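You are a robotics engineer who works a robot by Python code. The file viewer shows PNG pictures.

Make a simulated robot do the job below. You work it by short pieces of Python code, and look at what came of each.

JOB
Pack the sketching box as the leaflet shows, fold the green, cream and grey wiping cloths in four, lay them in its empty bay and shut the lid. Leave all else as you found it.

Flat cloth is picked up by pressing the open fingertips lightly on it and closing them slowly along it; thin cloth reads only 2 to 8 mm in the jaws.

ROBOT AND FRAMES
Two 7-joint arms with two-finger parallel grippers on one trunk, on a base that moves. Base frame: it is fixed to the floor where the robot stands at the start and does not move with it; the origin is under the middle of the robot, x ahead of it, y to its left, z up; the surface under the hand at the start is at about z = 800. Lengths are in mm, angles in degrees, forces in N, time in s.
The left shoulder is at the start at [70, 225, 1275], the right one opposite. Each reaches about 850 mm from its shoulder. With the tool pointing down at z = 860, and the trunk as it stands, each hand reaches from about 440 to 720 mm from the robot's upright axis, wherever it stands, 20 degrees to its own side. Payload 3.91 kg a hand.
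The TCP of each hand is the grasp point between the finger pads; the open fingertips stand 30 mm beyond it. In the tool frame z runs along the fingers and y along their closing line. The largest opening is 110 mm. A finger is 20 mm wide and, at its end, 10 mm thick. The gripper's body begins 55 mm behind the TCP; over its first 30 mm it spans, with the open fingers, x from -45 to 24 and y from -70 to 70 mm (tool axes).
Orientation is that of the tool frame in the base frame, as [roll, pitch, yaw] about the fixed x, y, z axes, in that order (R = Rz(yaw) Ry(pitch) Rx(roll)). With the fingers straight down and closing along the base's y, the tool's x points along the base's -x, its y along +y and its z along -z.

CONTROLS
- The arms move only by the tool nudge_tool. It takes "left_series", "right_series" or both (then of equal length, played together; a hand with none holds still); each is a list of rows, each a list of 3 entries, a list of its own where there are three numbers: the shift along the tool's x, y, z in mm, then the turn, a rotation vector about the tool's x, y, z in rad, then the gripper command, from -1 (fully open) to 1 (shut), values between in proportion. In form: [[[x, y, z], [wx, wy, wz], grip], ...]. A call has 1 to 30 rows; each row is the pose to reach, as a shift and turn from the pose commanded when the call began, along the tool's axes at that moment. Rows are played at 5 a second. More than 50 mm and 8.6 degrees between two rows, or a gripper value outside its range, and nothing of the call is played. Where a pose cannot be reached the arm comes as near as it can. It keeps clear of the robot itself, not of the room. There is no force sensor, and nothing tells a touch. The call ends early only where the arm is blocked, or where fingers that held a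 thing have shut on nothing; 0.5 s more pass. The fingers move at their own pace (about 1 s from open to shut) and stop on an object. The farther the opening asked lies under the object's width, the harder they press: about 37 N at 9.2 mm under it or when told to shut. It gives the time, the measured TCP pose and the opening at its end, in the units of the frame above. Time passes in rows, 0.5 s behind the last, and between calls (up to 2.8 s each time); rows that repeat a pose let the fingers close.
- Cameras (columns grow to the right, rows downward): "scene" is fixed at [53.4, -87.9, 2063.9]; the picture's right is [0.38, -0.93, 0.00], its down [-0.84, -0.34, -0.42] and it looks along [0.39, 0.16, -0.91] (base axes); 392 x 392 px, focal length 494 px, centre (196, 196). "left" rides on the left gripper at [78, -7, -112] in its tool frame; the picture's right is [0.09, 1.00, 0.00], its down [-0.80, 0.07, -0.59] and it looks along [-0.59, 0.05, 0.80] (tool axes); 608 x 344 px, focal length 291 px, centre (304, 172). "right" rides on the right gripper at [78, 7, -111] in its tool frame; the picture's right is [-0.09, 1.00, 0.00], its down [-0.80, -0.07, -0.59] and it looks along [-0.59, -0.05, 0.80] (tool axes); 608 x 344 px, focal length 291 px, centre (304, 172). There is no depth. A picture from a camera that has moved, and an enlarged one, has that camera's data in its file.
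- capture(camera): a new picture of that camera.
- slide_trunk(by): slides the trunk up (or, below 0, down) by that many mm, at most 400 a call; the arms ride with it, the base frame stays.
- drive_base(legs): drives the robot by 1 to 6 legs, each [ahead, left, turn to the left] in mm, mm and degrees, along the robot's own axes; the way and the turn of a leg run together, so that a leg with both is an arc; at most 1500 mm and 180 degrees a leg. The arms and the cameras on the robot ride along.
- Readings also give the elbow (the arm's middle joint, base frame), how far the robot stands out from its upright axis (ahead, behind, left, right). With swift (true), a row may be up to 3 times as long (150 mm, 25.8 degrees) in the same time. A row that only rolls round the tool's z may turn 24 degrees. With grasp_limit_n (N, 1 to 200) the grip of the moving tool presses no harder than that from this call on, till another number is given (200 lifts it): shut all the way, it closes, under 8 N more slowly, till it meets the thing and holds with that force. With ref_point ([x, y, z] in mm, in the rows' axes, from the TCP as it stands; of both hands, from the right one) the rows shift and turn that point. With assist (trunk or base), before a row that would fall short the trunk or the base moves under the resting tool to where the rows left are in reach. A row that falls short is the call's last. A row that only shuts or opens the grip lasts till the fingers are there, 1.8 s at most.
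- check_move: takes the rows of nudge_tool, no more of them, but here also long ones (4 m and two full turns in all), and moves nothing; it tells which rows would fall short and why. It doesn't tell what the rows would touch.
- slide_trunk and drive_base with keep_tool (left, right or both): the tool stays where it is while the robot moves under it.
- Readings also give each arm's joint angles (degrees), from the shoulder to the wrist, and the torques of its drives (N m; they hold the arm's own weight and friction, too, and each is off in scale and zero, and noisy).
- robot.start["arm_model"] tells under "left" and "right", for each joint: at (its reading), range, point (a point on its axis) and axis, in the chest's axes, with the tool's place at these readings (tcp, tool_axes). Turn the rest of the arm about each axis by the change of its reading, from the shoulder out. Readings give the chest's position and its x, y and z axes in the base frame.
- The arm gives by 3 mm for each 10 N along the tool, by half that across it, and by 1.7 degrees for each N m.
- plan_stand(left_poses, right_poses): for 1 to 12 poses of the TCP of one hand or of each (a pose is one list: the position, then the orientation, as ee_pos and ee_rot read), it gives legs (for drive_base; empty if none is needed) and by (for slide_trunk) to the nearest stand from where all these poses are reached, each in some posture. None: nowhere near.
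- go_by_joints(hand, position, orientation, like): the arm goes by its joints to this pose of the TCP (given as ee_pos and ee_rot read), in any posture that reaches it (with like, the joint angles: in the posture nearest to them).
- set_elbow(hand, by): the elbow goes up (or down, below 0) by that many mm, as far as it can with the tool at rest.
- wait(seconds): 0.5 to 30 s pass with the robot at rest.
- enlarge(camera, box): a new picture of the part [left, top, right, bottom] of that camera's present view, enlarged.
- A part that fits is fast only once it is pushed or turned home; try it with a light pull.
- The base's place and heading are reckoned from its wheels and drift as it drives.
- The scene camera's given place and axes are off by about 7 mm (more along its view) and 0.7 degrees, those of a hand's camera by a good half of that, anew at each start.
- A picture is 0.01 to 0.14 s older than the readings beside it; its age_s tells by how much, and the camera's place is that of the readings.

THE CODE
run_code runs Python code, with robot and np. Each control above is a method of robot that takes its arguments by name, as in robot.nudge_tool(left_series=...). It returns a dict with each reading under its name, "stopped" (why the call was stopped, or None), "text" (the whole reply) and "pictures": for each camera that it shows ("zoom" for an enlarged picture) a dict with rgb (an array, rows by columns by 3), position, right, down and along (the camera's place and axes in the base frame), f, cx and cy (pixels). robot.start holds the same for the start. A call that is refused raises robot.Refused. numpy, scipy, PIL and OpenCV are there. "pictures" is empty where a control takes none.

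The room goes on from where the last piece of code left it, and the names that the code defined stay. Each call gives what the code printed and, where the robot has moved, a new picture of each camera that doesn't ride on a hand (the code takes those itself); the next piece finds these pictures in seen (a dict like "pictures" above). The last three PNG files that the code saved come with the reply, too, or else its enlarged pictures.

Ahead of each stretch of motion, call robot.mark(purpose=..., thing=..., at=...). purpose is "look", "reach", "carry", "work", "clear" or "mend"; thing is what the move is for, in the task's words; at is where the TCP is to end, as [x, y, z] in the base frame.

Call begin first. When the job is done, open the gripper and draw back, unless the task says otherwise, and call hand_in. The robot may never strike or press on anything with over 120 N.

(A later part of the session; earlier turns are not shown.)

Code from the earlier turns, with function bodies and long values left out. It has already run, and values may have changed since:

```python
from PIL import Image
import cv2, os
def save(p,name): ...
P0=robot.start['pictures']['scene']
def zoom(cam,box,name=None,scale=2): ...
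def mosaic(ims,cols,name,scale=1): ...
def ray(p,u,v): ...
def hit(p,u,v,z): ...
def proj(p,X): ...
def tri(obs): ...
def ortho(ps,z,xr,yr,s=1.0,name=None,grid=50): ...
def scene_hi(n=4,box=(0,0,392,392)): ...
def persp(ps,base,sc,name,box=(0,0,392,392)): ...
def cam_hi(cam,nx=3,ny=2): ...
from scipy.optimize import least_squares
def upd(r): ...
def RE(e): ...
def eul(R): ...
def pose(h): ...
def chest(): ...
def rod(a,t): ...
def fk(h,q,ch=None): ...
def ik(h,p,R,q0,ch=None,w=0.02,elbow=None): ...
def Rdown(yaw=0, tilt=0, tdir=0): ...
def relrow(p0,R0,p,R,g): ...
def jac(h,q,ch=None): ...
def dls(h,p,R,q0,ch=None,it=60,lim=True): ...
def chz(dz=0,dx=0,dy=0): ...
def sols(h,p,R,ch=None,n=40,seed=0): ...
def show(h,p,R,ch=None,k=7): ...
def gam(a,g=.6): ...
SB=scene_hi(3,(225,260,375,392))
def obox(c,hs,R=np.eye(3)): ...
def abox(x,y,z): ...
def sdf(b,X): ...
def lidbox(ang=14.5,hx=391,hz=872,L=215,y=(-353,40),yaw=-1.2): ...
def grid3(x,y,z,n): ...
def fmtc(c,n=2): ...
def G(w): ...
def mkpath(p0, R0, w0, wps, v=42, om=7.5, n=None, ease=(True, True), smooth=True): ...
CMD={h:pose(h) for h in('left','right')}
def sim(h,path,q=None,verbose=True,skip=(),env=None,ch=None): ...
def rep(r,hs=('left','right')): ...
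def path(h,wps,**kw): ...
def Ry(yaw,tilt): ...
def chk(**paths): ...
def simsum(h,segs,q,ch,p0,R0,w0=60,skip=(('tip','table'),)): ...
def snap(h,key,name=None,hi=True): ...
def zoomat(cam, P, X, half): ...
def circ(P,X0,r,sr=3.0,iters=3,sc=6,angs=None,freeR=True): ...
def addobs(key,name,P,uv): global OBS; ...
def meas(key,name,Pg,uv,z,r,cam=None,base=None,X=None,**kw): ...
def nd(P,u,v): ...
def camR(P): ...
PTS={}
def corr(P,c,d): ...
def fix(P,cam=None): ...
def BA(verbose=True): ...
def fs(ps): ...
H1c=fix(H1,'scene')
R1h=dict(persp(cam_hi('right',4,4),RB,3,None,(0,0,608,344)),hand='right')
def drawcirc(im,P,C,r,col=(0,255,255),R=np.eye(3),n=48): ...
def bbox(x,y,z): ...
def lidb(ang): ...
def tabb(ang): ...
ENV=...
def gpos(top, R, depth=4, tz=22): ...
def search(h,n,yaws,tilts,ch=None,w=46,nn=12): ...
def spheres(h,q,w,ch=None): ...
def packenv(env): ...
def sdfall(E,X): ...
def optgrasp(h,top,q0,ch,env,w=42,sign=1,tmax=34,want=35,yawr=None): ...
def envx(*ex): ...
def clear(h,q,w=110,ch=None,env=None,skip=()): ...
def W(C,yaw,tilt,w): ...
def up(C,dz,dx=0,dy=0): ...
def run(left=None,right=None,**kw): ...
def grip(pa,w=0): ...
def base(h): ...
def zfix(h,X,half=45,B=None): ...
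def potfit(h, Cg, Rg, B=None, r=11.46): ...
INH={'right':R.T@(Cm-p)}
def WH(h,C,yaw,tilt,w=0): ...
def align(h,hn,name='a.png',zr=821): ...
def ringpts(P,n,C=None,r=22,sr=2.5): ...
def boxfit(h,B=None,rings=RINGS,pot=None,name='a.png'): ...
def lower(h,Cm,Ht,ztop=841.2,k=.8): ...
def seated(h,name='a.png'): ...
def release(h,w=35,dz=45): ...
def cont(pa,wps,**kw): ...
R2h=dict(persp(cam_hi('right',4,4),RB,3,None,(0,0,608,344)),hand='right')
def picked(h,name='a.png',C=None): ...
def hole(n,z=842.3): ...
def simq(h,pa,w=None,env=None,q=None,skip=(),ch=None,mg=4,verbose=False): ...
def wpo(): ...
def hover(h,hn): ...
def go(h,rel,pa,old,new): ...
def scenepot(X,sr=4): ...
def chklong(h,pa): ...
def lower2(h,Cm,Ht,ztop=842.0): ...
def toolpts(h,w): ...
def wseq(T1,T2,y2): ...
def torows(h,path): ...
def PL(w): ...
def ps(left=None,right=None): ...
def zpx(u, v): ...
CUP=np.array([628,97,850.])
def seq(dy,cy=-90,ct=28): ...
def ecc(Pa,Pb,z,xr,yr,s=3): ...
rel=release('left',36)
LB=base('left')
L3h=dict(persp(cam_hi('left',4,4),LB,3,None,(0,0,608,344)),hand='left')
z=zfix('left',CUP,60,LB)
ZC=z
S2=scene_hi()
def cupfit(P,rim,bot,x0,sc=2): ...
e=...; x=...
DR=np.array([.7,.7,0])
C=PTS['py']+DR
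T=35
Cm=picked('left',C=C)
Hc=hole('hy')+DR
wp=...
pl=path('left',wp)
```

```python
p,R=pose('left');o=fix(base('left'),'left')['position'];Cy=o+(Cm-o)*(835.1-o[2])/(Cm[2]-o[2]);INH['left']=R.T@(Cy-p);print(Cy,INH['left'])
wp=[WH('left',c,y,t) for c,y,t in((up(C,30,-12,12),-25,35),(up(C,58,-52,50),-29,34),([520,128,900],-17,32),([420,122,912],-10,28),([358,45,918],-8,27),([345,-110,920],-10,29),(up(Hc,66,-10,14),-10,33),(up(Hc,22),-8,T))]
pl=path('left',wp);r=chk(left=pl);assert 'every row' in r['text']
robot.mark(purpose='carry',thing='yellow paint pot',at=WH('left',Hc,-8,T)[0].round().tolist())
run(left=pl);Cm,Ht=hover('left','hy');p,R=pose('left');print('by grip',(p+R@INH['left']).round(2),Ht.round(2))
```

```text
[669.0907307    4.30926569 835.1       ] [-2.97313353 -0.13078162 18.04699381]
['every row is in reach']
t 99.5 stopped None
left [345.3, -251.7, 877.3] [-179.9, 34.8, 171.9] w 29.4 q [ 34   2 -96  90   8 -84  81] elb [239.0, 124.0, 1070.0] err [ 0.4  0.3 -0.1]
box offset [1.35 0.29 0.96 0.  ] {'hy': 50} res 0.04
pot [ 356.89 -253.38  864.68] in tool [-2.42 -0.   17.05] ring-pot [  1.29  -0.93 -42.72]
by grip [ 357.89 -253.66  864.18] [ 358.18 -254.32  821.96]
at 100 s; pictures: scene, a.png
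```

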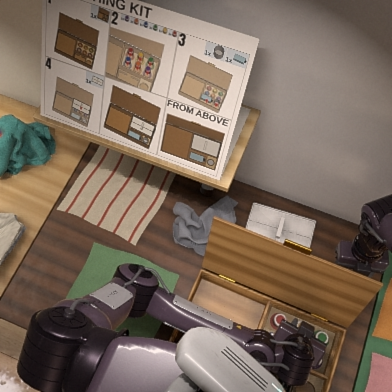

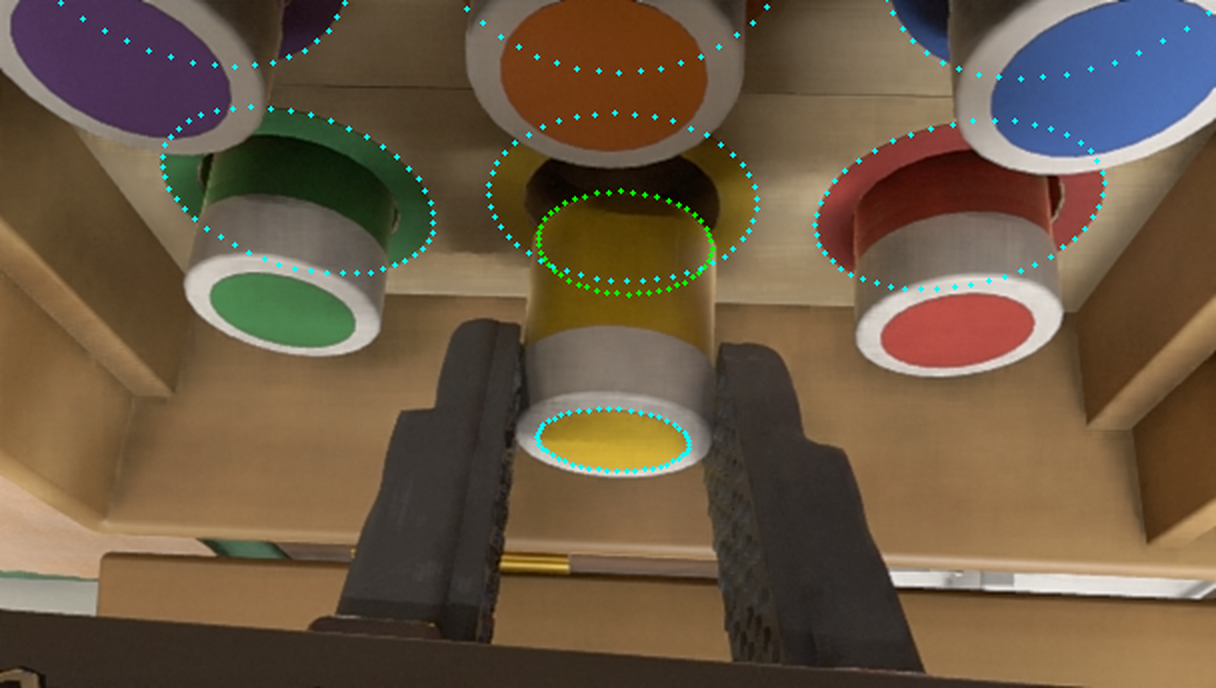

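```python
Cm2=(Cm+p+R@INH['left'])/2
lower2('left',Cm2,Ht,842.6);seated('left')
ENV['in_y']=obox([*PTS['hy'][:2],825],[14,14,17])
CUP=np.array([642.6,101,846.5]);T=33
def WCUP(C,yaw,tilt,w): R=Ry(yaw,tilt);return (gpos(C,R,depth=9),R,w)
rel=release('left',36)
pl=cont(rel,[W([345,-110,905],-8,30,66),W([358,45,910],-8,28,66),W([420,122,905],-10,28,66),W([540,120,890],-10,32,66)],ease=(False,True))
q=simq('left',pl,env=envx('in_y'));r=chk(left=pl)
pl2=mkpath(*pl[-1],[WCUP(up(CUP,20,-35,6),-10,T,64),WCUP(CUP,-10,T,64)]);q=simq('left',pl2,q=q,env=envx('cup'))
CH=np.array([229,-309.5,854.5])
wps=[WCUP(up(CUP,40,-30,8),-10,T,45),WCUP([520,128,905],-12,T,45),WCUP([420,122,925],-10,28,45),WCUP([355,45,932],-10,26,45),WCUP([320,-110,935],-35,26,45),WCUP([262,-240,925],-70,28,45),WCUP(up(CH,58,0,8),-88,31,45),WCUP(up(CH,22),-90,T,45),WCUP(CH,-90,T,45)]
pl3=mkpath(*pl2[-1][:2],45,wps,om=8.4);simq('left',pl3,q=q,env=envx('cup'),verbose=True);chk(left=pl[::2]+pl2[-1:]+wps)
```

```text
t 100.4 stopped None
left [345.7, -252.2, 871.4] [180.0, 34.7, 171.8] w 29.4 q [ 34   1 -96  90   8 -83  81] elb [238.0, 122.0, 1070.0] err [0.3 0.4 0. ]
left over [ 0.39 -0.3 ]
t 101.3 stopped None
left [345.4, -252.9, 856.6] [-179.9, 34.7, 171.9] w 29.4 q [ 34   1 -97  87   9 -81  81] elb [236.0, 120.0, 1069.0] err [-0.3 -0.1  1.1]
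pot [ 357.24 -254.66  844.06] in tool [-2.7  -0.04 17.12] was [-2.97 -0.13 18.05]
left 17 rows q [ -2   8   2 103 -33 -66  25] elb [  83.  178. 1021.] err0.0 lim11@10 j4 | tip-ins:5@0 fing-in_r:7@0 tip-bw:9@1 tip-in_r:10@0 tip-in_g:10@0 fing-in_g:14@0 tip-dv:17@4
['every row is in reach']
left 5 rows q [ 17  10 -10  74 -21 -54  21] elb [ 178.  183. 1042.] err0.0 lim32@0 j2 | tip-grey:8@2 fing-grey:19@3 tip-table:25@4 w6-shelf:33@0 tip-wall:37@4 w6-lid:42@1 body-lid:42@0
0 [621 106 875] q [ 15  10  -8  80 -23 -58  22] e0 elb [ 168  184 1038] tip-grey:25 fing-grey:32 w5-shelf:41
1 [591 114 900] q [ 10   9  -3  90 -29 -63  24] e0 elb [ 140  182 1030] w6-shelf:26 tip-grey:34 w6-leaf:38
2 [553 124 907] q [  3   8   2  99 -34 -65  25] e0 elb [ 105  179 1023] w6-shelf:24 w6-leaf:41 tip-grey:42
3 [513 130 913] q [ -4   6   6 107 -39 -66  25] e0 elb [  70  171 1020] w6-shelf:41 body-lid:47 tip-grey:48
4 [474 130 922] q [-10   3   9 114 -44 -69  27] e0 elb [  40  156 1021] body-lid:39 tip-grey:56 w6-shelf:64
5 [435 127 931] q [-15  -1  12 121 -49 -73  29] e0 elb [  11  136 1024] body-lid:33 fing-lid:65 tip-grey:65
6 [396 118 937] q [-22  -3  12 128 -50 -75  30] e0 elb [ -21  126 1033] body-lid:45 fing-lid:58 tip-lid:59
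7 [369  90 940] q [-27   8   1 133 -41 -75  37] e0 elb [ -48  178 1046] tip-lid:40 tip-lw:52 fing-lid:52
8 [349  55 942] q [-26  22 -13 135 -30 -76  46] e0 elb [ -35  245 1060] tip-lw:42 tip-lid:45 tip-bw:55
9 [336  17 944] q [-21  27 -23 135 -28 -78  49] e0 elb [  -9  267 1060] tip-lw:45 tip-lid:49 tip-bw:58
10 [328 -23 945] q [-15  28 -32 133 -28 -79  50] e0 elb [  18  267 1053] tip-lw:46 tip-lid:51 tip-bw:60
11 [322 -63 945] q [ -9  25 -40 131 -29 -81  49] e0 elb [  42  254 1044] tip-lid:55 tip-bw:62 fing-lid:69
12 [ 313 -102  946] q [ -5  22 -45 128 -31 -82  47] e0 elb [  59  233 1035] tip-dv:53 tip-lid:61 tip-bw:65
13 [ 302 -134  945] q [ -4  18 -48 125 -34 -81  43] e0 elb [  64  214 1028] tip-dv:47 tip-dx:67 tip-l2:69
14 [ 290 -164  943] q [ -3  14 -49 122 -37 -80  39] e0 elb [  66  194 1024] tip-dv:45 tip-dx:65 tip-l2:67
15 [ 277 -192  940] q [ -3  10 -51 119 -40 -79  35] e0 elb [  67  175 1021] tip-dv:45 tip-dx:63 tip-l2:65
16 [ 264 -219  937] q [ -3   6 -51 115 -44 -78  31] e0 elb [  68  154 1019] tip-dx:59 tip-fw:60 tip-dv:62
17 [ 249 -248  933] q [ -2   3 -53 111 -47 -76  27] e0 elb [  72  134 1018] tip-fw:46 tip-dx:55 fing-fw:61
18 [ 233 -277  928] q [ -1  -1 -55 106 -50 -73  24] e0 elb [  79  116 1019] tip-fw:32 tip-dx:51 fing-fw:52
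19 [ 229 -295  910] q [  2  -1 -57 100 -50 -67  20] e0 elb [  95  114 1020] tip-fw:13 tip-rw:32 fing-fw:33
20 [ 229 -298  880] q [  6   2 -61  96 -43 -60  17] e0 elb [ 110  128 1021] fing-fw:4 tip-dx:9 tip-fw:9
21 [ 229 -298  864] q [  7   3 -63  94 -40 -57  16] e0 elb [ 115  133 1021] fing-fw:3 tip-dx:8 tip-fw:9
left 22 rows q [  7   3 -63  94 -40 -57  16] elb [ 115.  133. 1021.] err0.1 lim9@8 j4 | fing-fw:3@21 tip-dx:8@21 tip-fw:9@21 fing-dx:9@21 tip-ins:21@21 tip-rw:21@21 tip-l1:22@21
['every row is in reach']
at 101 s; pictures: scene, a.png
```

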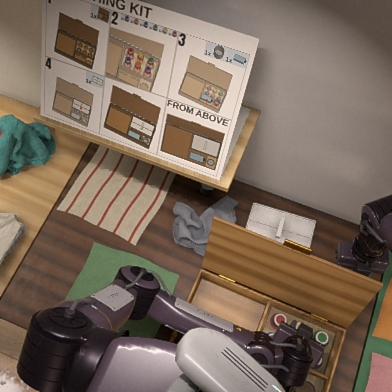

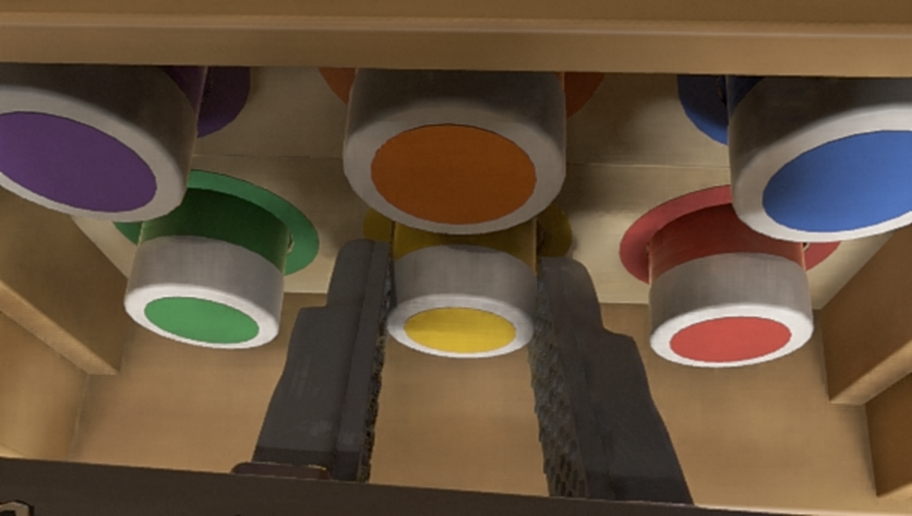

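```python
pl=cont(rel,[W([345,-110,905],-8,30,66),W([358,45,910],-8,28,66),W([420,122,905],-10,28,66),W([540,120,892],-10,32,66),WCUP(up(CUP,32,-42,8),-10,T,66)],ease=(False,True))
q=simq('left',pl,env=envx('in_y'));r=chk(left=pl);assert 'every row' in r['text']
go('left',rel,pl,'yellow paint pot','cup')
ZC=zfix('left',up(CUP,-20),75);im=gam(ZC['rgb'],.55).copy();drawcirc(im,ZC,CUP,22.4);drawcirc(im,ZC,up(CUP,-46.3),22.4,(0,255,0));mosaic([im],1,'a.png',2)
```

```text
left 18 rows q [  9  10  -5  89 -26 -61  23] elb [ 137.  185. 1030.] err0.1 lim11@9 j4 | tip-ins:5@0 fing-in_r:7@0 tip-bw:9@1 tip-in_r:10@0 tip-in_g:10@0 fing-in_g:14@0 fing-in_o:18@0
['every row is in reach']
t 102.8 stopped None
left [345.4, -252.2, 900.6] [179.7, 35.1, 171.6] w 36.3 q [ 35   2 -94  94   8 -87  79] elb [242.0, 124.0, 1072.0] err [-0.3  0.6  0.1]
t 106.2 stopped None
left [588.5, 112.0, 887.9] [179.9, 32.9, 169.9] w 65.3 q [  9  12  -6  90 -29 -60  28] elb [136.0, 196.0, 1032.0] err [-0.3  0.9 -0.1]
at 106 s; pictures: scene, a.png
```

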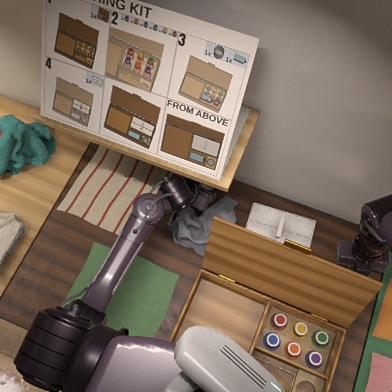

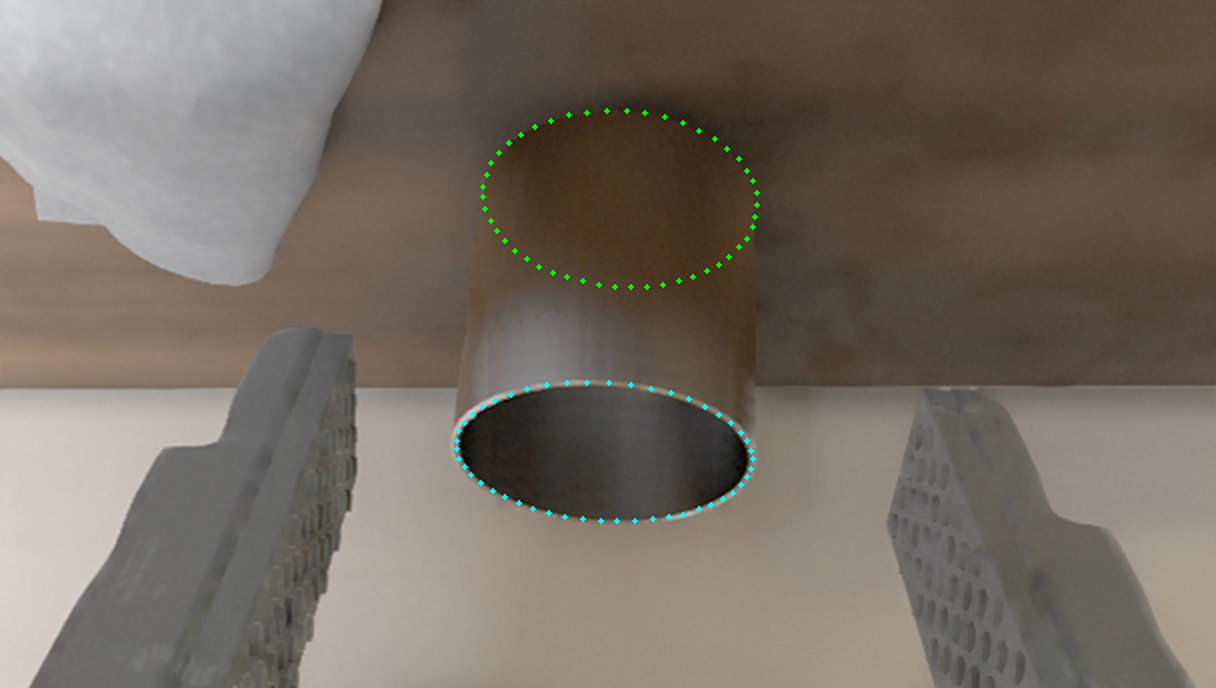

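```python
pl=path('left',[WCUP(up(CUP,14,-16,3),-10,T,66),WCUP(CUP,-10,T,66)])
run(left=grip(pl),grasp_limit_n=15)
ZC=zfix('left',up(CUP,-20),85);im=gam(ZC['rgb'],.55).copy();drawcirc(im,ZC,CUP,22.8);drawcirc(im,ZC,up(CUP,-46.3),22.8,(0,255,0));mosaic([im],1,'a.png',2)
Cc,rr,im,res=circ(ZC,CUP,22.5,sr=2);print(Cc,rr,res)
```

```text
t 109.0 stopped None
left [631.1, 103.8, 856.3] [180.0, 33.3, 169.9] w 44.9 q [ 17  12 -11  75 -23 -53  25] elb [176.0, 192.0, 1043.0] err [0.3 0.7 0.3]
[643.74457133 101.72779393 846.5       ] 22.18908278994574 0.09940264532805898
at 109 s; pictures: scene, a.png
```

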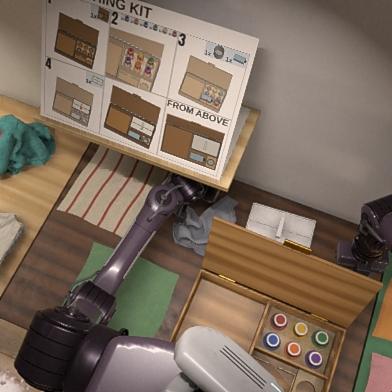

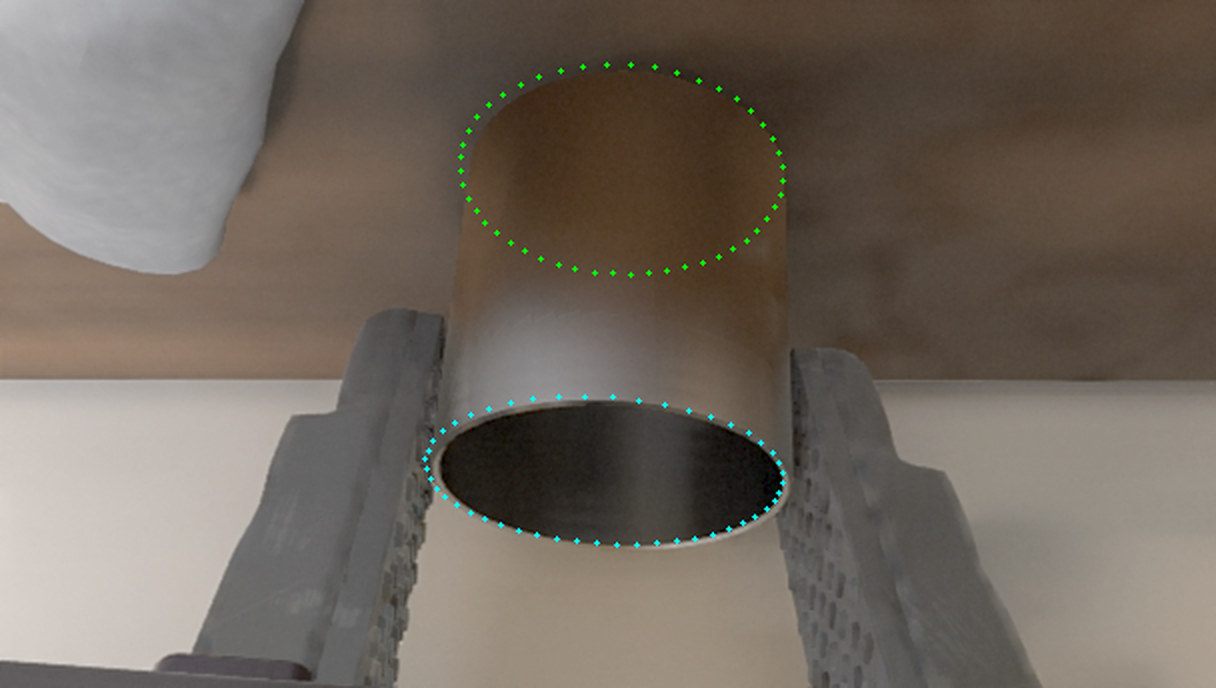

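```python
p,R=pose('left');CUP=np.array([643.5,101.7,846.7]);INH['left']=R.T@(CUP-p);print(INH['left']);ENV.pop('cup');T=33.3
CH=np.array([228.8,-309.8,855.3])
wps=[WH('left',*a) for a in((up(CUP,40,-22,8),-10,T),([530,135,903],-12,T),([420,122,925],-10,28),([355,45,932],-10,26),([320,-110,935],-35,26),([262,-240,925],-70,28),(up(CH,58,0,8),-89,31),(up(CH,21),-90.9,T))]
pl=path('left',wps,om=8.4);simq('left',pl,45);r=chk(left=pl);assert 'every row' in r['text']
robot.mark(purpose='carry',thing='cup',at=WH('left',CH,-90.9,T)[0].round().tolist())
run(left=pl)
p,R=pose('left');Cm=p+R@INH['left']
ZC=zfix('left',up(Cm,-35),85);im=gam(ZC['rgb'],.6).copy();drawcirc(im,ZC,Cm,22.8);drawcirc(im,ZC,up(Cm,-46.3),22.8,(0,255,0));drawcirc(im,ZC,[*CH[:2],821.8],24,(255,255,0));mosaic([im],1,'a.png',2);print(Cm)
```

```text
[-5.24058589  0.10709073 14.92832178]
left 22 rows q [  7   2 -61  97 -46 -59  20] elb [ 119.  129. 1022.] err0.1 lim9@9 j4 | tip-fw:9@21 fing-fw:9@21 tip-dx:12@21 w6-shelf:22@2 tip-rw:22@21 tip-grey:28@0 fing-dx:30@21
['every row is in reach']
t 113.8 stopped None
left [228.5, -297.2, 885.4] [-179.9, 33.4, 89.3] w 44.9 q [  7   2 -61  98 -46 -59  20] elb [114.0, 131.0, 1022.0] err [-0.4  0.  -0.5]
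[ 228.42718178 -309.79298613  875.821827  ]
at 114 s; pictures: scene, a.png
```

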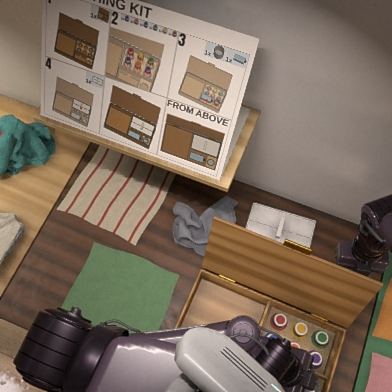

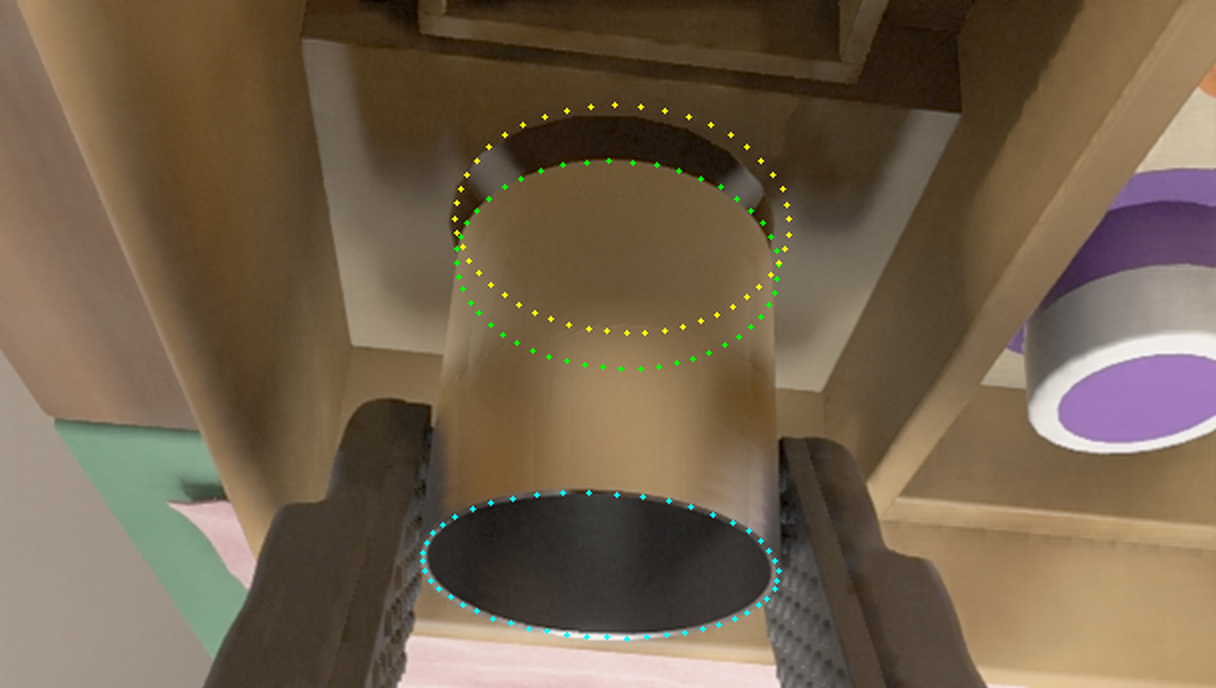

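```python
hp_=[(451,218),(457,186),(484,149),(535,124),(590,114),(645,118),(700,138),(745,168),(767,200),(774,230)]
for z in(820,822,824,826):
    c=np.array([hit(ZC,u/2,v/2,z) for u,v in((303,39),(960,112),(822,392),(352,345))])
    pts=np.array([hit(ZC,u/2,v/2,z)[:2] for u,v in hp_]);s=least_squares(lambda x:np.linalg.norm(pts-x[:2],axis=1)-x[2],[228,-310,24])
    sc=[SBv for SBv in(np.array([270,-281.6,816.]),np.array([269.2,-345.7,816.]))];o=fix(P0,'scene')['position'];sc=[o+(a-o)*(z-.8-o[2])/(816-o[2]) for a in sc]
    print(z,c[:,:2].round(1).tolist(),'ctr',c.mean(0)[:2].round(1),'hole',s.x.round(1),'scene',np.round(sc,1)[:,:2].tolist())
mosaic([gam(zfix('left',[228,-300,822],42)['rgb'],.5)],1,'b.png',2)
```

```text
820 [[187.0, -282.3], [269.0, -283.4], [268.4, -348.6], [185.4, -346.8]] ctr [ 227.5 -315.3] hole [ 227.3 -313.    23.7] scene [[269.5, -281.1], [268.7, -345.0]]
822 [[187.6, -280.3], [268.2, -281.5], [267.6, -345.6], [186.0, -343.8]] ctr [ 227.3 -312.8] hole [ 227.2 -310.6   23.3] scene [[269.1, -280.8], [268.3, -344.6]]
824 [[188.1, -278.4], [267.3, -279.5], [266.7, -342.5], [186.6, -340.8]] ctr [ 227.2 -310.3] hole [ 227.1 -308.1   22.9] scene [[268.8, -280.5], [268.0, -344.2]]
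826 [[188.7, -276.5], [266.5, -277.6], [265.9, -339.5], [187.2, -337.8]] ctr [ 227.1 -307.8] hole [ 227.  -305.7   22.5] scene [[268.5, -280.2], [267.7, -343.8]]
at 114 s; pictures: b.png
```

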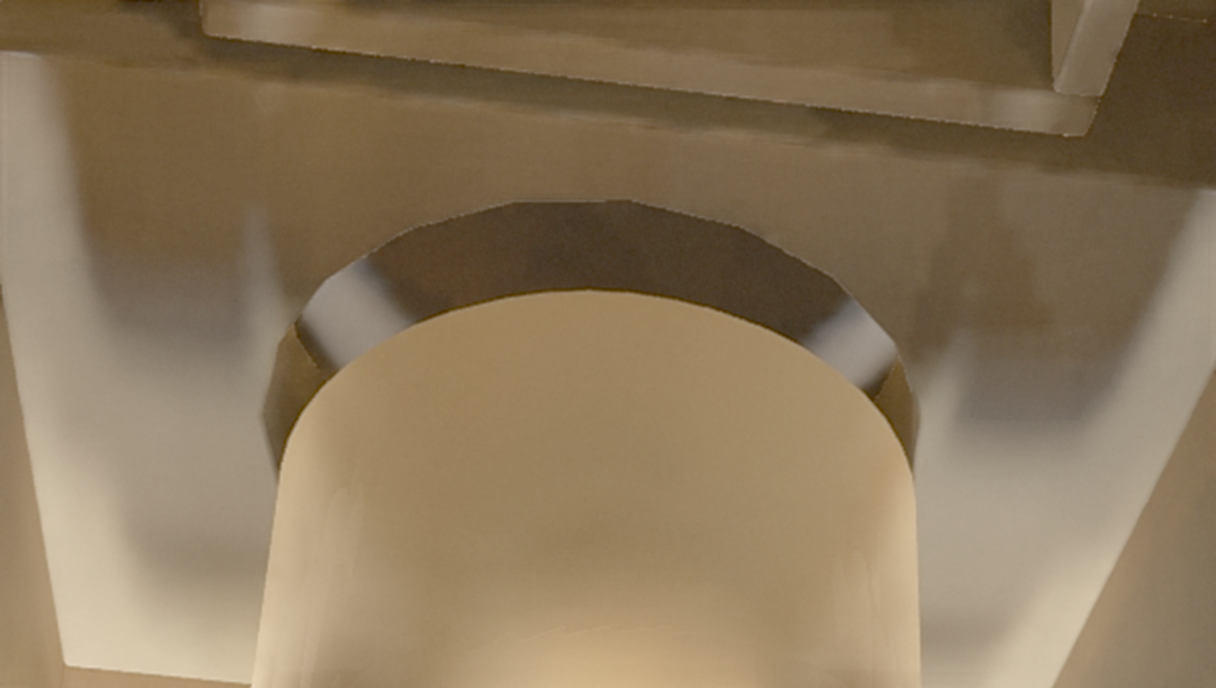

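```python
Z=zfix('left',[228,-300,822],42)
vs=[(262,415),(277,348),(328,280),(410,231),(513,202),(632,200),(740,227),(833,278),(896,350),(921,425)]
for z in(821.5,822.3,823):
  pts=np.array([hit(Z,u/2,v/2,z)[:2] for u,v in vs])
  for step in(18,20,22.5):
    f=lambda x:(pts-x[:2]-x[2]*np.stack([np.cos(np.radians(x[3]-step*np.arange(10))),np.sin(np.radians(x[3]-step*np.arange(10)))],1)).ravel()
    s=least_squares(f,[227,-310,24,175]);print(z,step,s.x.round(2),np.abs(s.fun).mean().round(2))
foot=[(286,440),(330,378),(420,323),(520,295),(590,289),(680,298),(780,335),(860,385),(905,445)]
for z in(828.5,829.5,830.5):
    pts=np.array([hit(Z,u/2,v/2,z)[:2] for u,v in foot]);s=least_squares(lambda x:np.linalg.norm(pts-x[:2],axis=1)-x[2],[228,-310,23]);print('foot',z,s.x.round(2))
```

```text
821.5 18 [ 227.36 -311.64   23.76  178.37] 0.19
821.5 20 [ 227.03 -309.04   22.16  187.4 ] 0.51
821.5 22.5 [ 226.67 -306.25   20.61  198.69] 1.22
822.3 18 [ 227.31 -310.66   23.6   178.37] 0.19
822.3 20 [ 226.98 -308.08   22.01  187.4 ] 0.51
822.3 22.5 [ 226.63 -305.31   20.46  198.69] 1.21
823 18 [ 227.27 -309.8    23.45  178.37] 0.19
823 20 [ 226.94 -307.24   21.88  187.4 ] 0.51
823 22.5 [ 226.59 -304.48   20.34  198.69] 1.21
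foot 828.5 [ 228.24 -310.54   22.58]
foot 829.5 [ 228.17 -309.24   22.37]
foot 830.5 [ 228.1  -307.94   22.17]
at 114 s; pictures: 482_zoom.png
```

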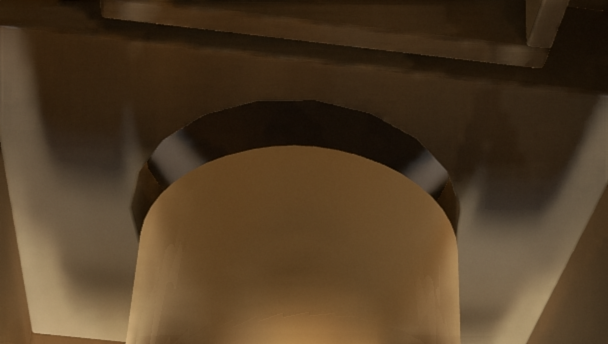

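```python
p,R=CMD['left'];pm0=pose('left')[0]
run(left=[(p+[-.7,-.5,-2.5],R,0),(p+[-.8,-.6,-5],R,0)])
print((pose('left')[0]-pm0).round(2))
Z=zfix('left',[228,-300,822],42);mosaic([gam(Z['rgb'],.5)],1,'b.png',2)
```

```text
t 114.6 stopped None
left [227.5, -297.5, 880.6] [-179.9, 33.3, 89.3] w 44.9 q [  7   3 -62  97 -45 -58  19] elb [115.0, 132.0, 1022.0] err [-0.6  0.3 -0.3]
[-1.  -0.3 -4.8]
at 115 s; pictures: scene, b.png
```

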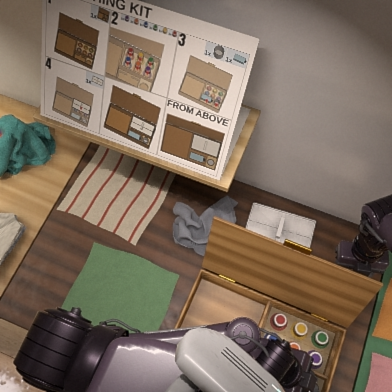

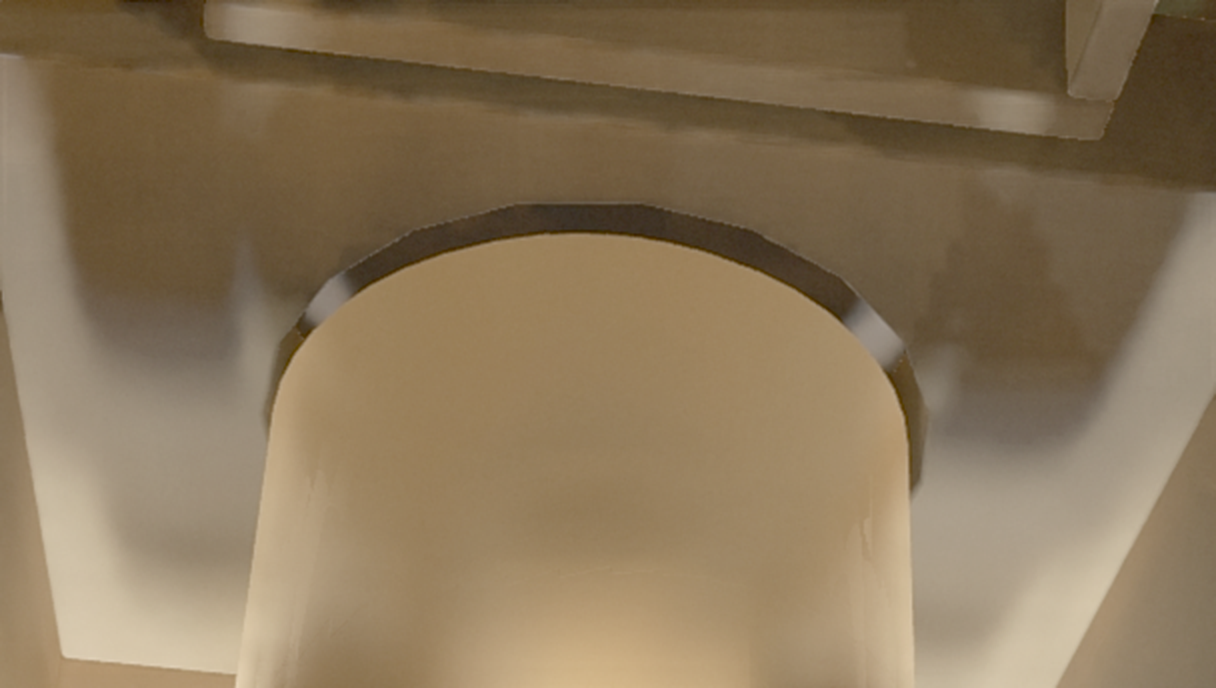

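```python
p,R=CMD['left']
run(left=[(p+[.1,-.2,-d],R,0) for d in(3,8,13,15.8)])
p,R=pose('left');Cm=p+R@INH['left']
ZC=zfix('left',up(Cm,-20),85);im=gam(ZC['rgb'],.6).copy();drawcirc(im,ZC,Cm,22.8);drawcirc(im,ZC,[227.3,-310.5,822.3],23.6,(255,255,0));mosaic([im],1,'a.png',1.6);print(Cm)
R4h=dict(persp(cam_hi('right',4,4),base('right'),3,None,(0,0,608,344)),hand='right')
ortho(fix(R4h),826,(440,590),(-385,-270),6,'b.png',grid=10);
```

```text
t 115.6 stopped None
left [227.6, -297.9, 865.1] [-179.9, 33.5, 89.3] w 44.9 q [  8   4 -64  95 -41 -56  17] elb [119.0, 137.0, 1023.0] err [-0.6  0.1  0. ]
[ 227.52697778 -310.50968276  855.5438204 ]
at 116 s; pictures: scene, a.png, b.png
```

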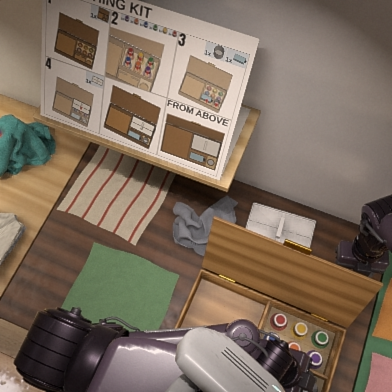

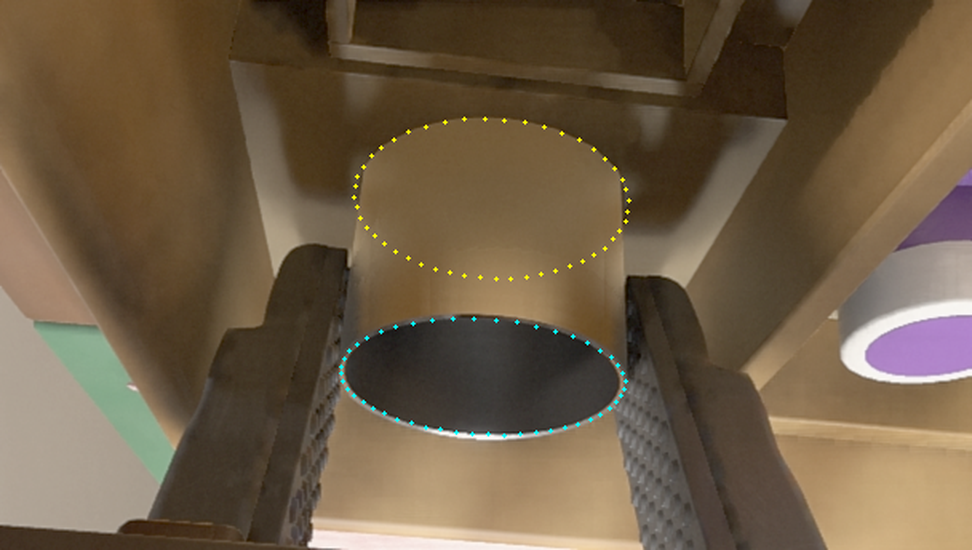

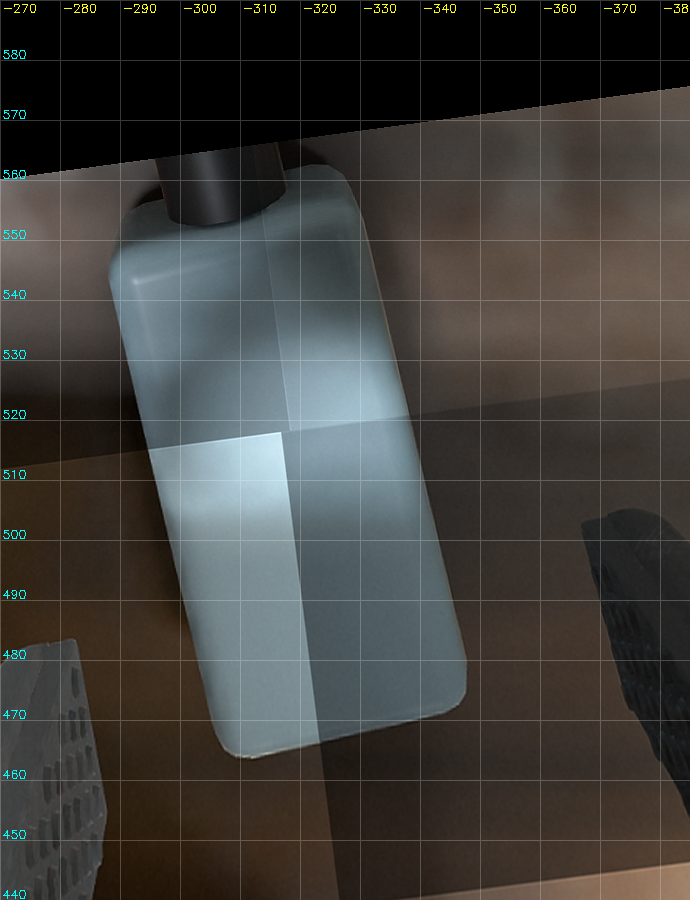

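```python
from scipy.optimize import minimize_scalar
DRR=np.array([.45,.9,0])
sil=[(fix(R1h)['position']+DRR,np.array([[540,-290.7],[505,-298.8],[470,-306.8],[535,-353.3],[475,-367.3],[461,-315],[463,-345],[466,-358],[548.5,-300],[552.5,-318]])+DRR[:2]),
 (fix(R2h)['position']+DRR,np.array([[535,-291.7],[500,-299.7],[470,-306.8],[466,-328],[469,-340],[515,-345.7],[495,-350.2]])+DRR[:2]),
 (fix(R4h)['position'],np.array([[540,-288.9],[505,-297.1],[470,-305.3],[548,-331.7],[515,-339.4],[483,-346.9],[465,-318],[470.3,-340],[559,-303],[562,-320]]))]
def f(x):
    b=obox([x[0],x[1],800+x[5]/2],[x[3]/2-x[6],x[4]/2-x[6],x[5]/2-x[6]],rod([0,0,1],np.radians(x[2])));e=[]
    for o,pts in sil:
        for a in pts:
            X=np.r_[a,826.];d=(X-o)/np.linalg.norm(X-o);t=np.linspace(-30,60,901);e.append(sdf(b,X+np.outer(t,d)).min()-x[6])
    return np.array(e)
s=least_squares(f,[509,-319,13,86,44,28,4],loss='soft_l1',f_scale=.3,diff_step=1e-4);print(s.x.round(2),s.fun.round(1));BT=s.x
ax=np.array([np.cos(np.radians(BT[2])),np.sin(np.radians(BT[2])),0])
for P,uv in((H1c,(1021,787.5)),):
    for z in(815,820,825): X=hit(P,*uv,z);print(z,X.round(1),((X+DRR-np.r_[BT[:2],0])@ax).round(1))
o=fix(R1h)['position']
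for z in(815,820,825):
    X=np.array([562,-305,826.]);X=o+(X-o)*(z-o[2])/(826-o[2]);print('R1',z,((X+DRR-np.r_[BT[:2],0])@ax).round(1))
```

```text
[ 509.06 -318.22   13.09   89.52   44.46   27.87    6.07] [ 0.   0.   0.1 -0.1 -0.   0.1 -0.1 -0.  -0.  -0.2 -0.1  0.1 -0.   0.3  0.2  0.1 -0.1  0.  -0.  -0.1 -0.  -0.   0.1 -0.2 -0.3  0.8 -0.2]
815 [ 568.8 -303.6  815. ] 62.1
820 [ 566.8 -302.7  820. ] 60.4
825 [ 564.8 -301.8  825. ] 58.6
R1 815 62.9
R1 820 59.4
R1 825 55.9
at 116 s; pictures: none, as the robot has not moved
```

```python
ENV['in_cup']=obox([227.3,-310.5,831],[22,22,23.5])
rel=release('left',50,48)
pl=cont(rel,[W([262,-230,925],-70,28,56),W([320,-100,935],-35,25,60),W([360,50,940],-10,22,60),W([385,125,945],-3,20,60)],om=8.4,ease=(False,True))
simq('left',pl,env=envx('in_cup'));r=chk(left=pl);assert 'every row' in r['text']
robot.mark(purpose='clear',thing='cup',at=pl[-1][0].round().tolist())
run(left=pl)
ENV.pop('bottle');ENV.pop('bcap')
BC=np.r_[BT[:2]+7.8*ax[:2],828];YB=180+BT[2];T=6
def WB(C,yaw,tilt,w): R=Ry(yaw,tilt);return (gpos(C,R,depth=6),R,w)
pa=path('right',[WB(up(BC,25),YB,T,62),WB(BC,YB,T,62)]);q=simq('right',pa)
CR=np.array([229.6,-221,836])
wps=[WB(c,y,t,44) for c,y,t in((up(BC,50,3,-12),YB-3,8),([505,-420,905],165,8),([410,-455,920],125,6),([300,-385,920],98,6),(up(CR,80,8,-30),90,T),(up(CR,22),89.1,T),(CR,89.1,T))]
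pb_=mkpath(*pa[-1][:2],44,wps,om=8.4);simq('right',pb_,q=q,verbose=True);chk(right=pa+pb_);
```

```text
left 17 rows q [-21 -12  11 133 -39 -91  19] elb [ -15.   77. 1038.] err0.1 lim9@13 j4 | fing-fw:-0@0 tip-fw:5@0 tip-dx:7@1 fing-dx:10@0 tip-l1:20@0 tip-ins:21@0 tip-rw:21@1
['every row is in reach']
t 120.1 stopped None
left [377.0, 126.5, 961.8] [-179.9, 20.0, 177.0] w 59.7 q [-24  -8   6 134 -21 -90   8] elb [-32.0, 98.0, 1039.0] err [-0.5  1.1  0.1]
right 3 rows q [  78   28 -115   65  -63    6  -64] elb [ 338. -438. 1257.] err0.0 lim15@0 j5 | tip-table:13@2 w6-lid:16@1 w5-lid:22@2 fore-lid:29@2 body-lid:30@0 roll-lid:40@0 fing-table:40@2
0 [ 521 -319  866] q [  81   29 -114   67  -66    7  -63] e0 elb [ 338 -443 1268] w6-lid:18 tip-table:35 body-lid:35
1 [ 523 -333  898] q [  84   32 -113   68  -71    9  -60] e0 elb [ 334 -455 1284] w6-lid:22 body-lid:35 roll-lid:40
2 [ 520 -364  909] q [  85   37 -112   70  -72    9  -56] e0 elb [ 321 -478 1290] w6-lid:24 roll-lid:35 body-lid:39
3 [ 514 -401  917] q [  85   42 -111   71  -72    9  -52] e0 elb [ 304 -501 1293] body-lid:38 w6-lid:41 roll-lid:42
4 [ 507 -423  922] q [  85   47 -110   72  -73    9  -47] e0 elb [ 290 -517 1295] body-lid:40 roll-lid:52 w6-lid:56
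5 [ 494 -434  926] q [  85   51 -108   76  -73    8  -40] e0 elb [ 274 -533 1296] body-lid:38 roll-lid:55 w6-lid:63
6 [ 477 -444  930] q [  85   56 -106   81  -73    6  -32] e0 elb [ 253 -551 1297] body-lid:34 roll-lid:56 w6-lid:65
7 [ 455 -451  933] q [  84   62 -105   88  -72    4  -23] e0 elb [ 229 -568 1298] body-lid:29 roll-lid:60 w6-lid:65
8 [ 430 -456  935] q [  83   67 -104   94  -71    2  -15] e0 elb [ 203 -582 1300] body-lid:30 roll-lid:65 w6-lid:67
9 [ 405 -456  936] q [  82   73 -104  101  -70    0   -6] e0 elb [ 178 -593 1301] body-lid:30 w6-lid:70 roll-lid:71
10 [ 371 -443  936] q [  81   78 -104  109  -69   -3    5] e0 elb [ 152 -602 1303] body-lid:25 fing-lid:62 tip-lid:63
11 [ 337 -421  936] q [  79   82 -104  118  -67   -7   16] e0 elb [ 133 -606 1304] body-lid:37 tip-rw:58 tip-lid:58
12 [ 306 -394  936] q [  78   84 -105  126  -65  -11   29] e0 elb [ 122 -608 1304] tip-rw:44 body-lid:55 tip-bw:63
13 [ 283 -362  936] q [  76   82 -106  132  -64  -16   38] e0 elb [ 130 -607 1301] tip-rw:38 tip-in_cup:56 tip-dx:61
14 [ 265 -326  935] q [  75   77 -107  136  -64  -21   49] e0 elb [ 154 -600 1292] tip-rw:36 tip-in_cup:50 tip-fw:58
15 [ 250 -288  934] q [  74   69 -107  138  -65  -25   61] e0 elb [ 190 -586 1279] tip-fw:45 tip-in_cup:49 tip-dx:56
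16 [ 237 -250  931] q [  72   59 -108  139  -67  -29   74] e0 elb [ 233 -559 1261] tip-fw:35 tip-dx:53 tip-in_cup:55
17 [ 231 -228  898] q [  67   52 -110  134  -63  -34   74] e0 elb [ 253 -537 1237] tip-fw:10 tip-dx:22 fing-fw:25
18 [ 230 -223  868] q [  64   50 -112  129  -58  -37   70] e0 elb [ 254 -530 1221] fing-fw:3 tip-fw:9 tip-dx:9
19 [ 230 -223  852] q [  62   49 -113  126  -54  -38   66] e0 elb [ 252 -529 1215] fing-fw:3 fing-dx:4 tip-fw:9
right 20 rows q [  62   49 -113  126  -54  -38   66] elb [ 252. -529. 1215.] err0.0 lim5@16 j4 | fing-fw:3@19 fing-dx:4@19 tip-fw:9@19 tip-dx:9@18 w6-lid:18@0 tip-ins:18@19 tip-table:21@19
['every row is in reach']
at 120 s; pictures: scene
```

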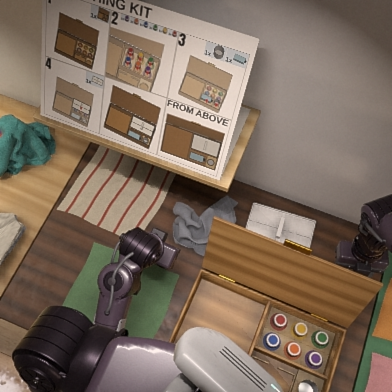

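```python
T=10
def WB(C,yaw,tilt,w): R=Ry(yaw,tilt);return (gpos(C,R,depth=5),R,w)
BG=BC+1.0*ax
pa=path('right',[WB(up(BG,25),YB,T,62),WB(BG,YB,T,62)]);simq('right',pa)
robot.mark(purpose='reach',thing='bottle',at=pa[-1][0].round().tolist())
run(right=grip(pa),grasp_limit_n=14)
def drawpoly(im,P,X,col=(0,255,255),closed=True):
    U=proj(P,np.array(X));cv2.polylines(im,[np.round(U*16).astype(np.int32)],closed,col,1,cv2.LINE_AA,4)
def rbox_sil(P,c,R,hs,r):
    s=np.random.default_rng(0).normal(size=(1500,3));s/=np.linalg.norm(s,axis=1)[:,None]
    X=c+(np.sign(s)*(np.array(hs)-r)+r*s)@R.T;return cv2.convexHull(np.round(proj(P,X)*16).astype(np.int32))
B=base('right');P=fix(persp([robot.enlarge(camera='right',box=[152,0,456,172])['pictures']['zoom']],B,4,None,(152,0,456,172)),'right')
im=gam(P['rgb'],.6).copy();Rbt=rod([0,0,1],np.radians(BT[2]));cb=np.r_[BT[:2],800+BT[5]/2]
cv2.polylines(im,[rbox_sil(P,cb,Rbt,BT[3:6]/2,BT[6])],True,(0,255,255),1,cv2.LINE_AA,4);Image.fromarray(im).save('a.png')
```

```text
right 3 rows q [  78   24 -116   58  -67   11  -66] elb [ 346. -416. 1253.] err0.0 lim13@0 j5 | tip-table:13@2 w6-lid:25@0 body-lid:36@0 w5-lid:36@2 fore-lid:37@2 fing-table:40@2 roll-lid:47@0
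t 123.2 stopped None
right [521.9, -314.8, 844.8] [180.0, 10.1, 13.0] w 44.6 q [  78   24 -115   59  -68   10  -65] elb [344.0, -420.0, 1254.0] err [0.6 0.6 0.1]
at 123 s; pictures: scene, a.png
```

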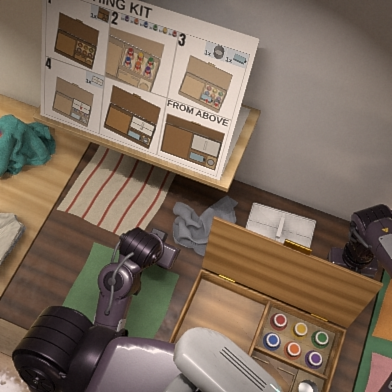

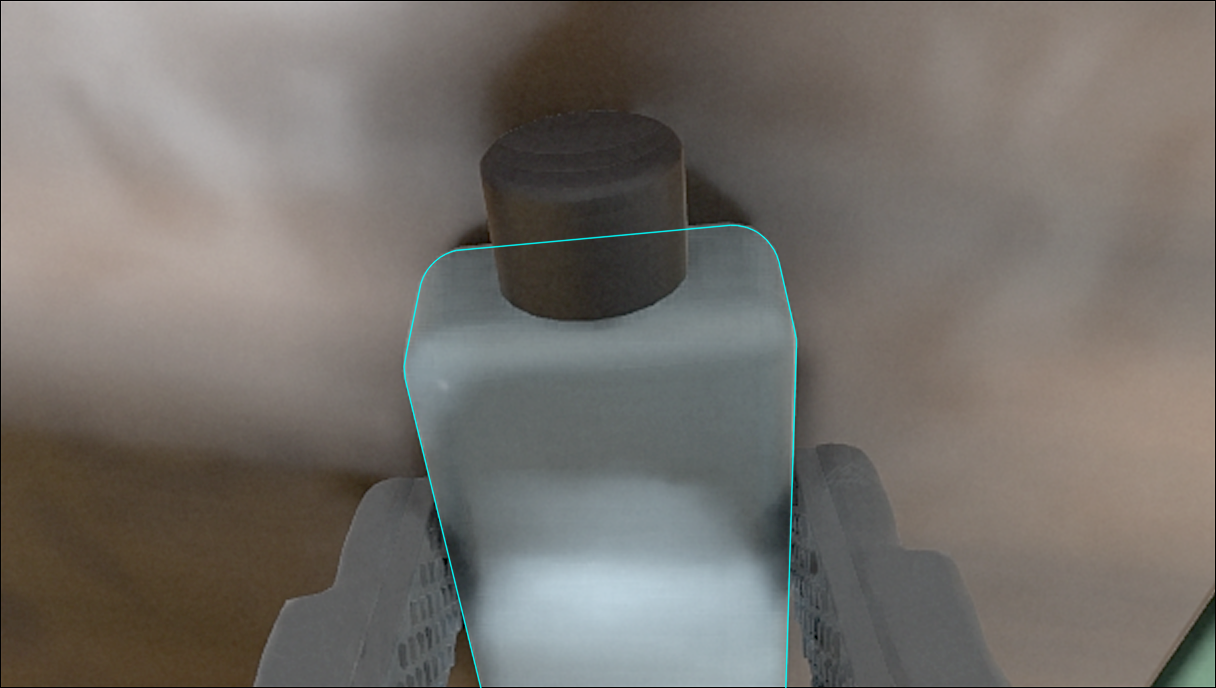

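```python
for uv in((481,166),(684,146)): X=hit(P,*uv,814);print(X.round(1),(Rbt.T@(X-cb)).round(1))
o,d=ray(P,588,110)
for z in(803,804): X=hit(P,592,110,z);print((Rbt.T@(X-cb)).round(1))
p,R=pose('right');BIN=(R.T@(cb-p),R.T@Rbt)
INH['right']=R.T@(BC-p)
ortho(fs(SB),822,(195,265),(-290,-155),9,'b.png',grid=5);
```

```text
[ 563.2 -294.7  814. ] [58.  10.7  0.1]
[ 568.1 -315.7  814. ] [ 58.1 -10.9   0.1]
[ 58.6  -1.2 -10.9]
[59.  -1.3 -9.9]
at 123 s; pictures: b.png
```

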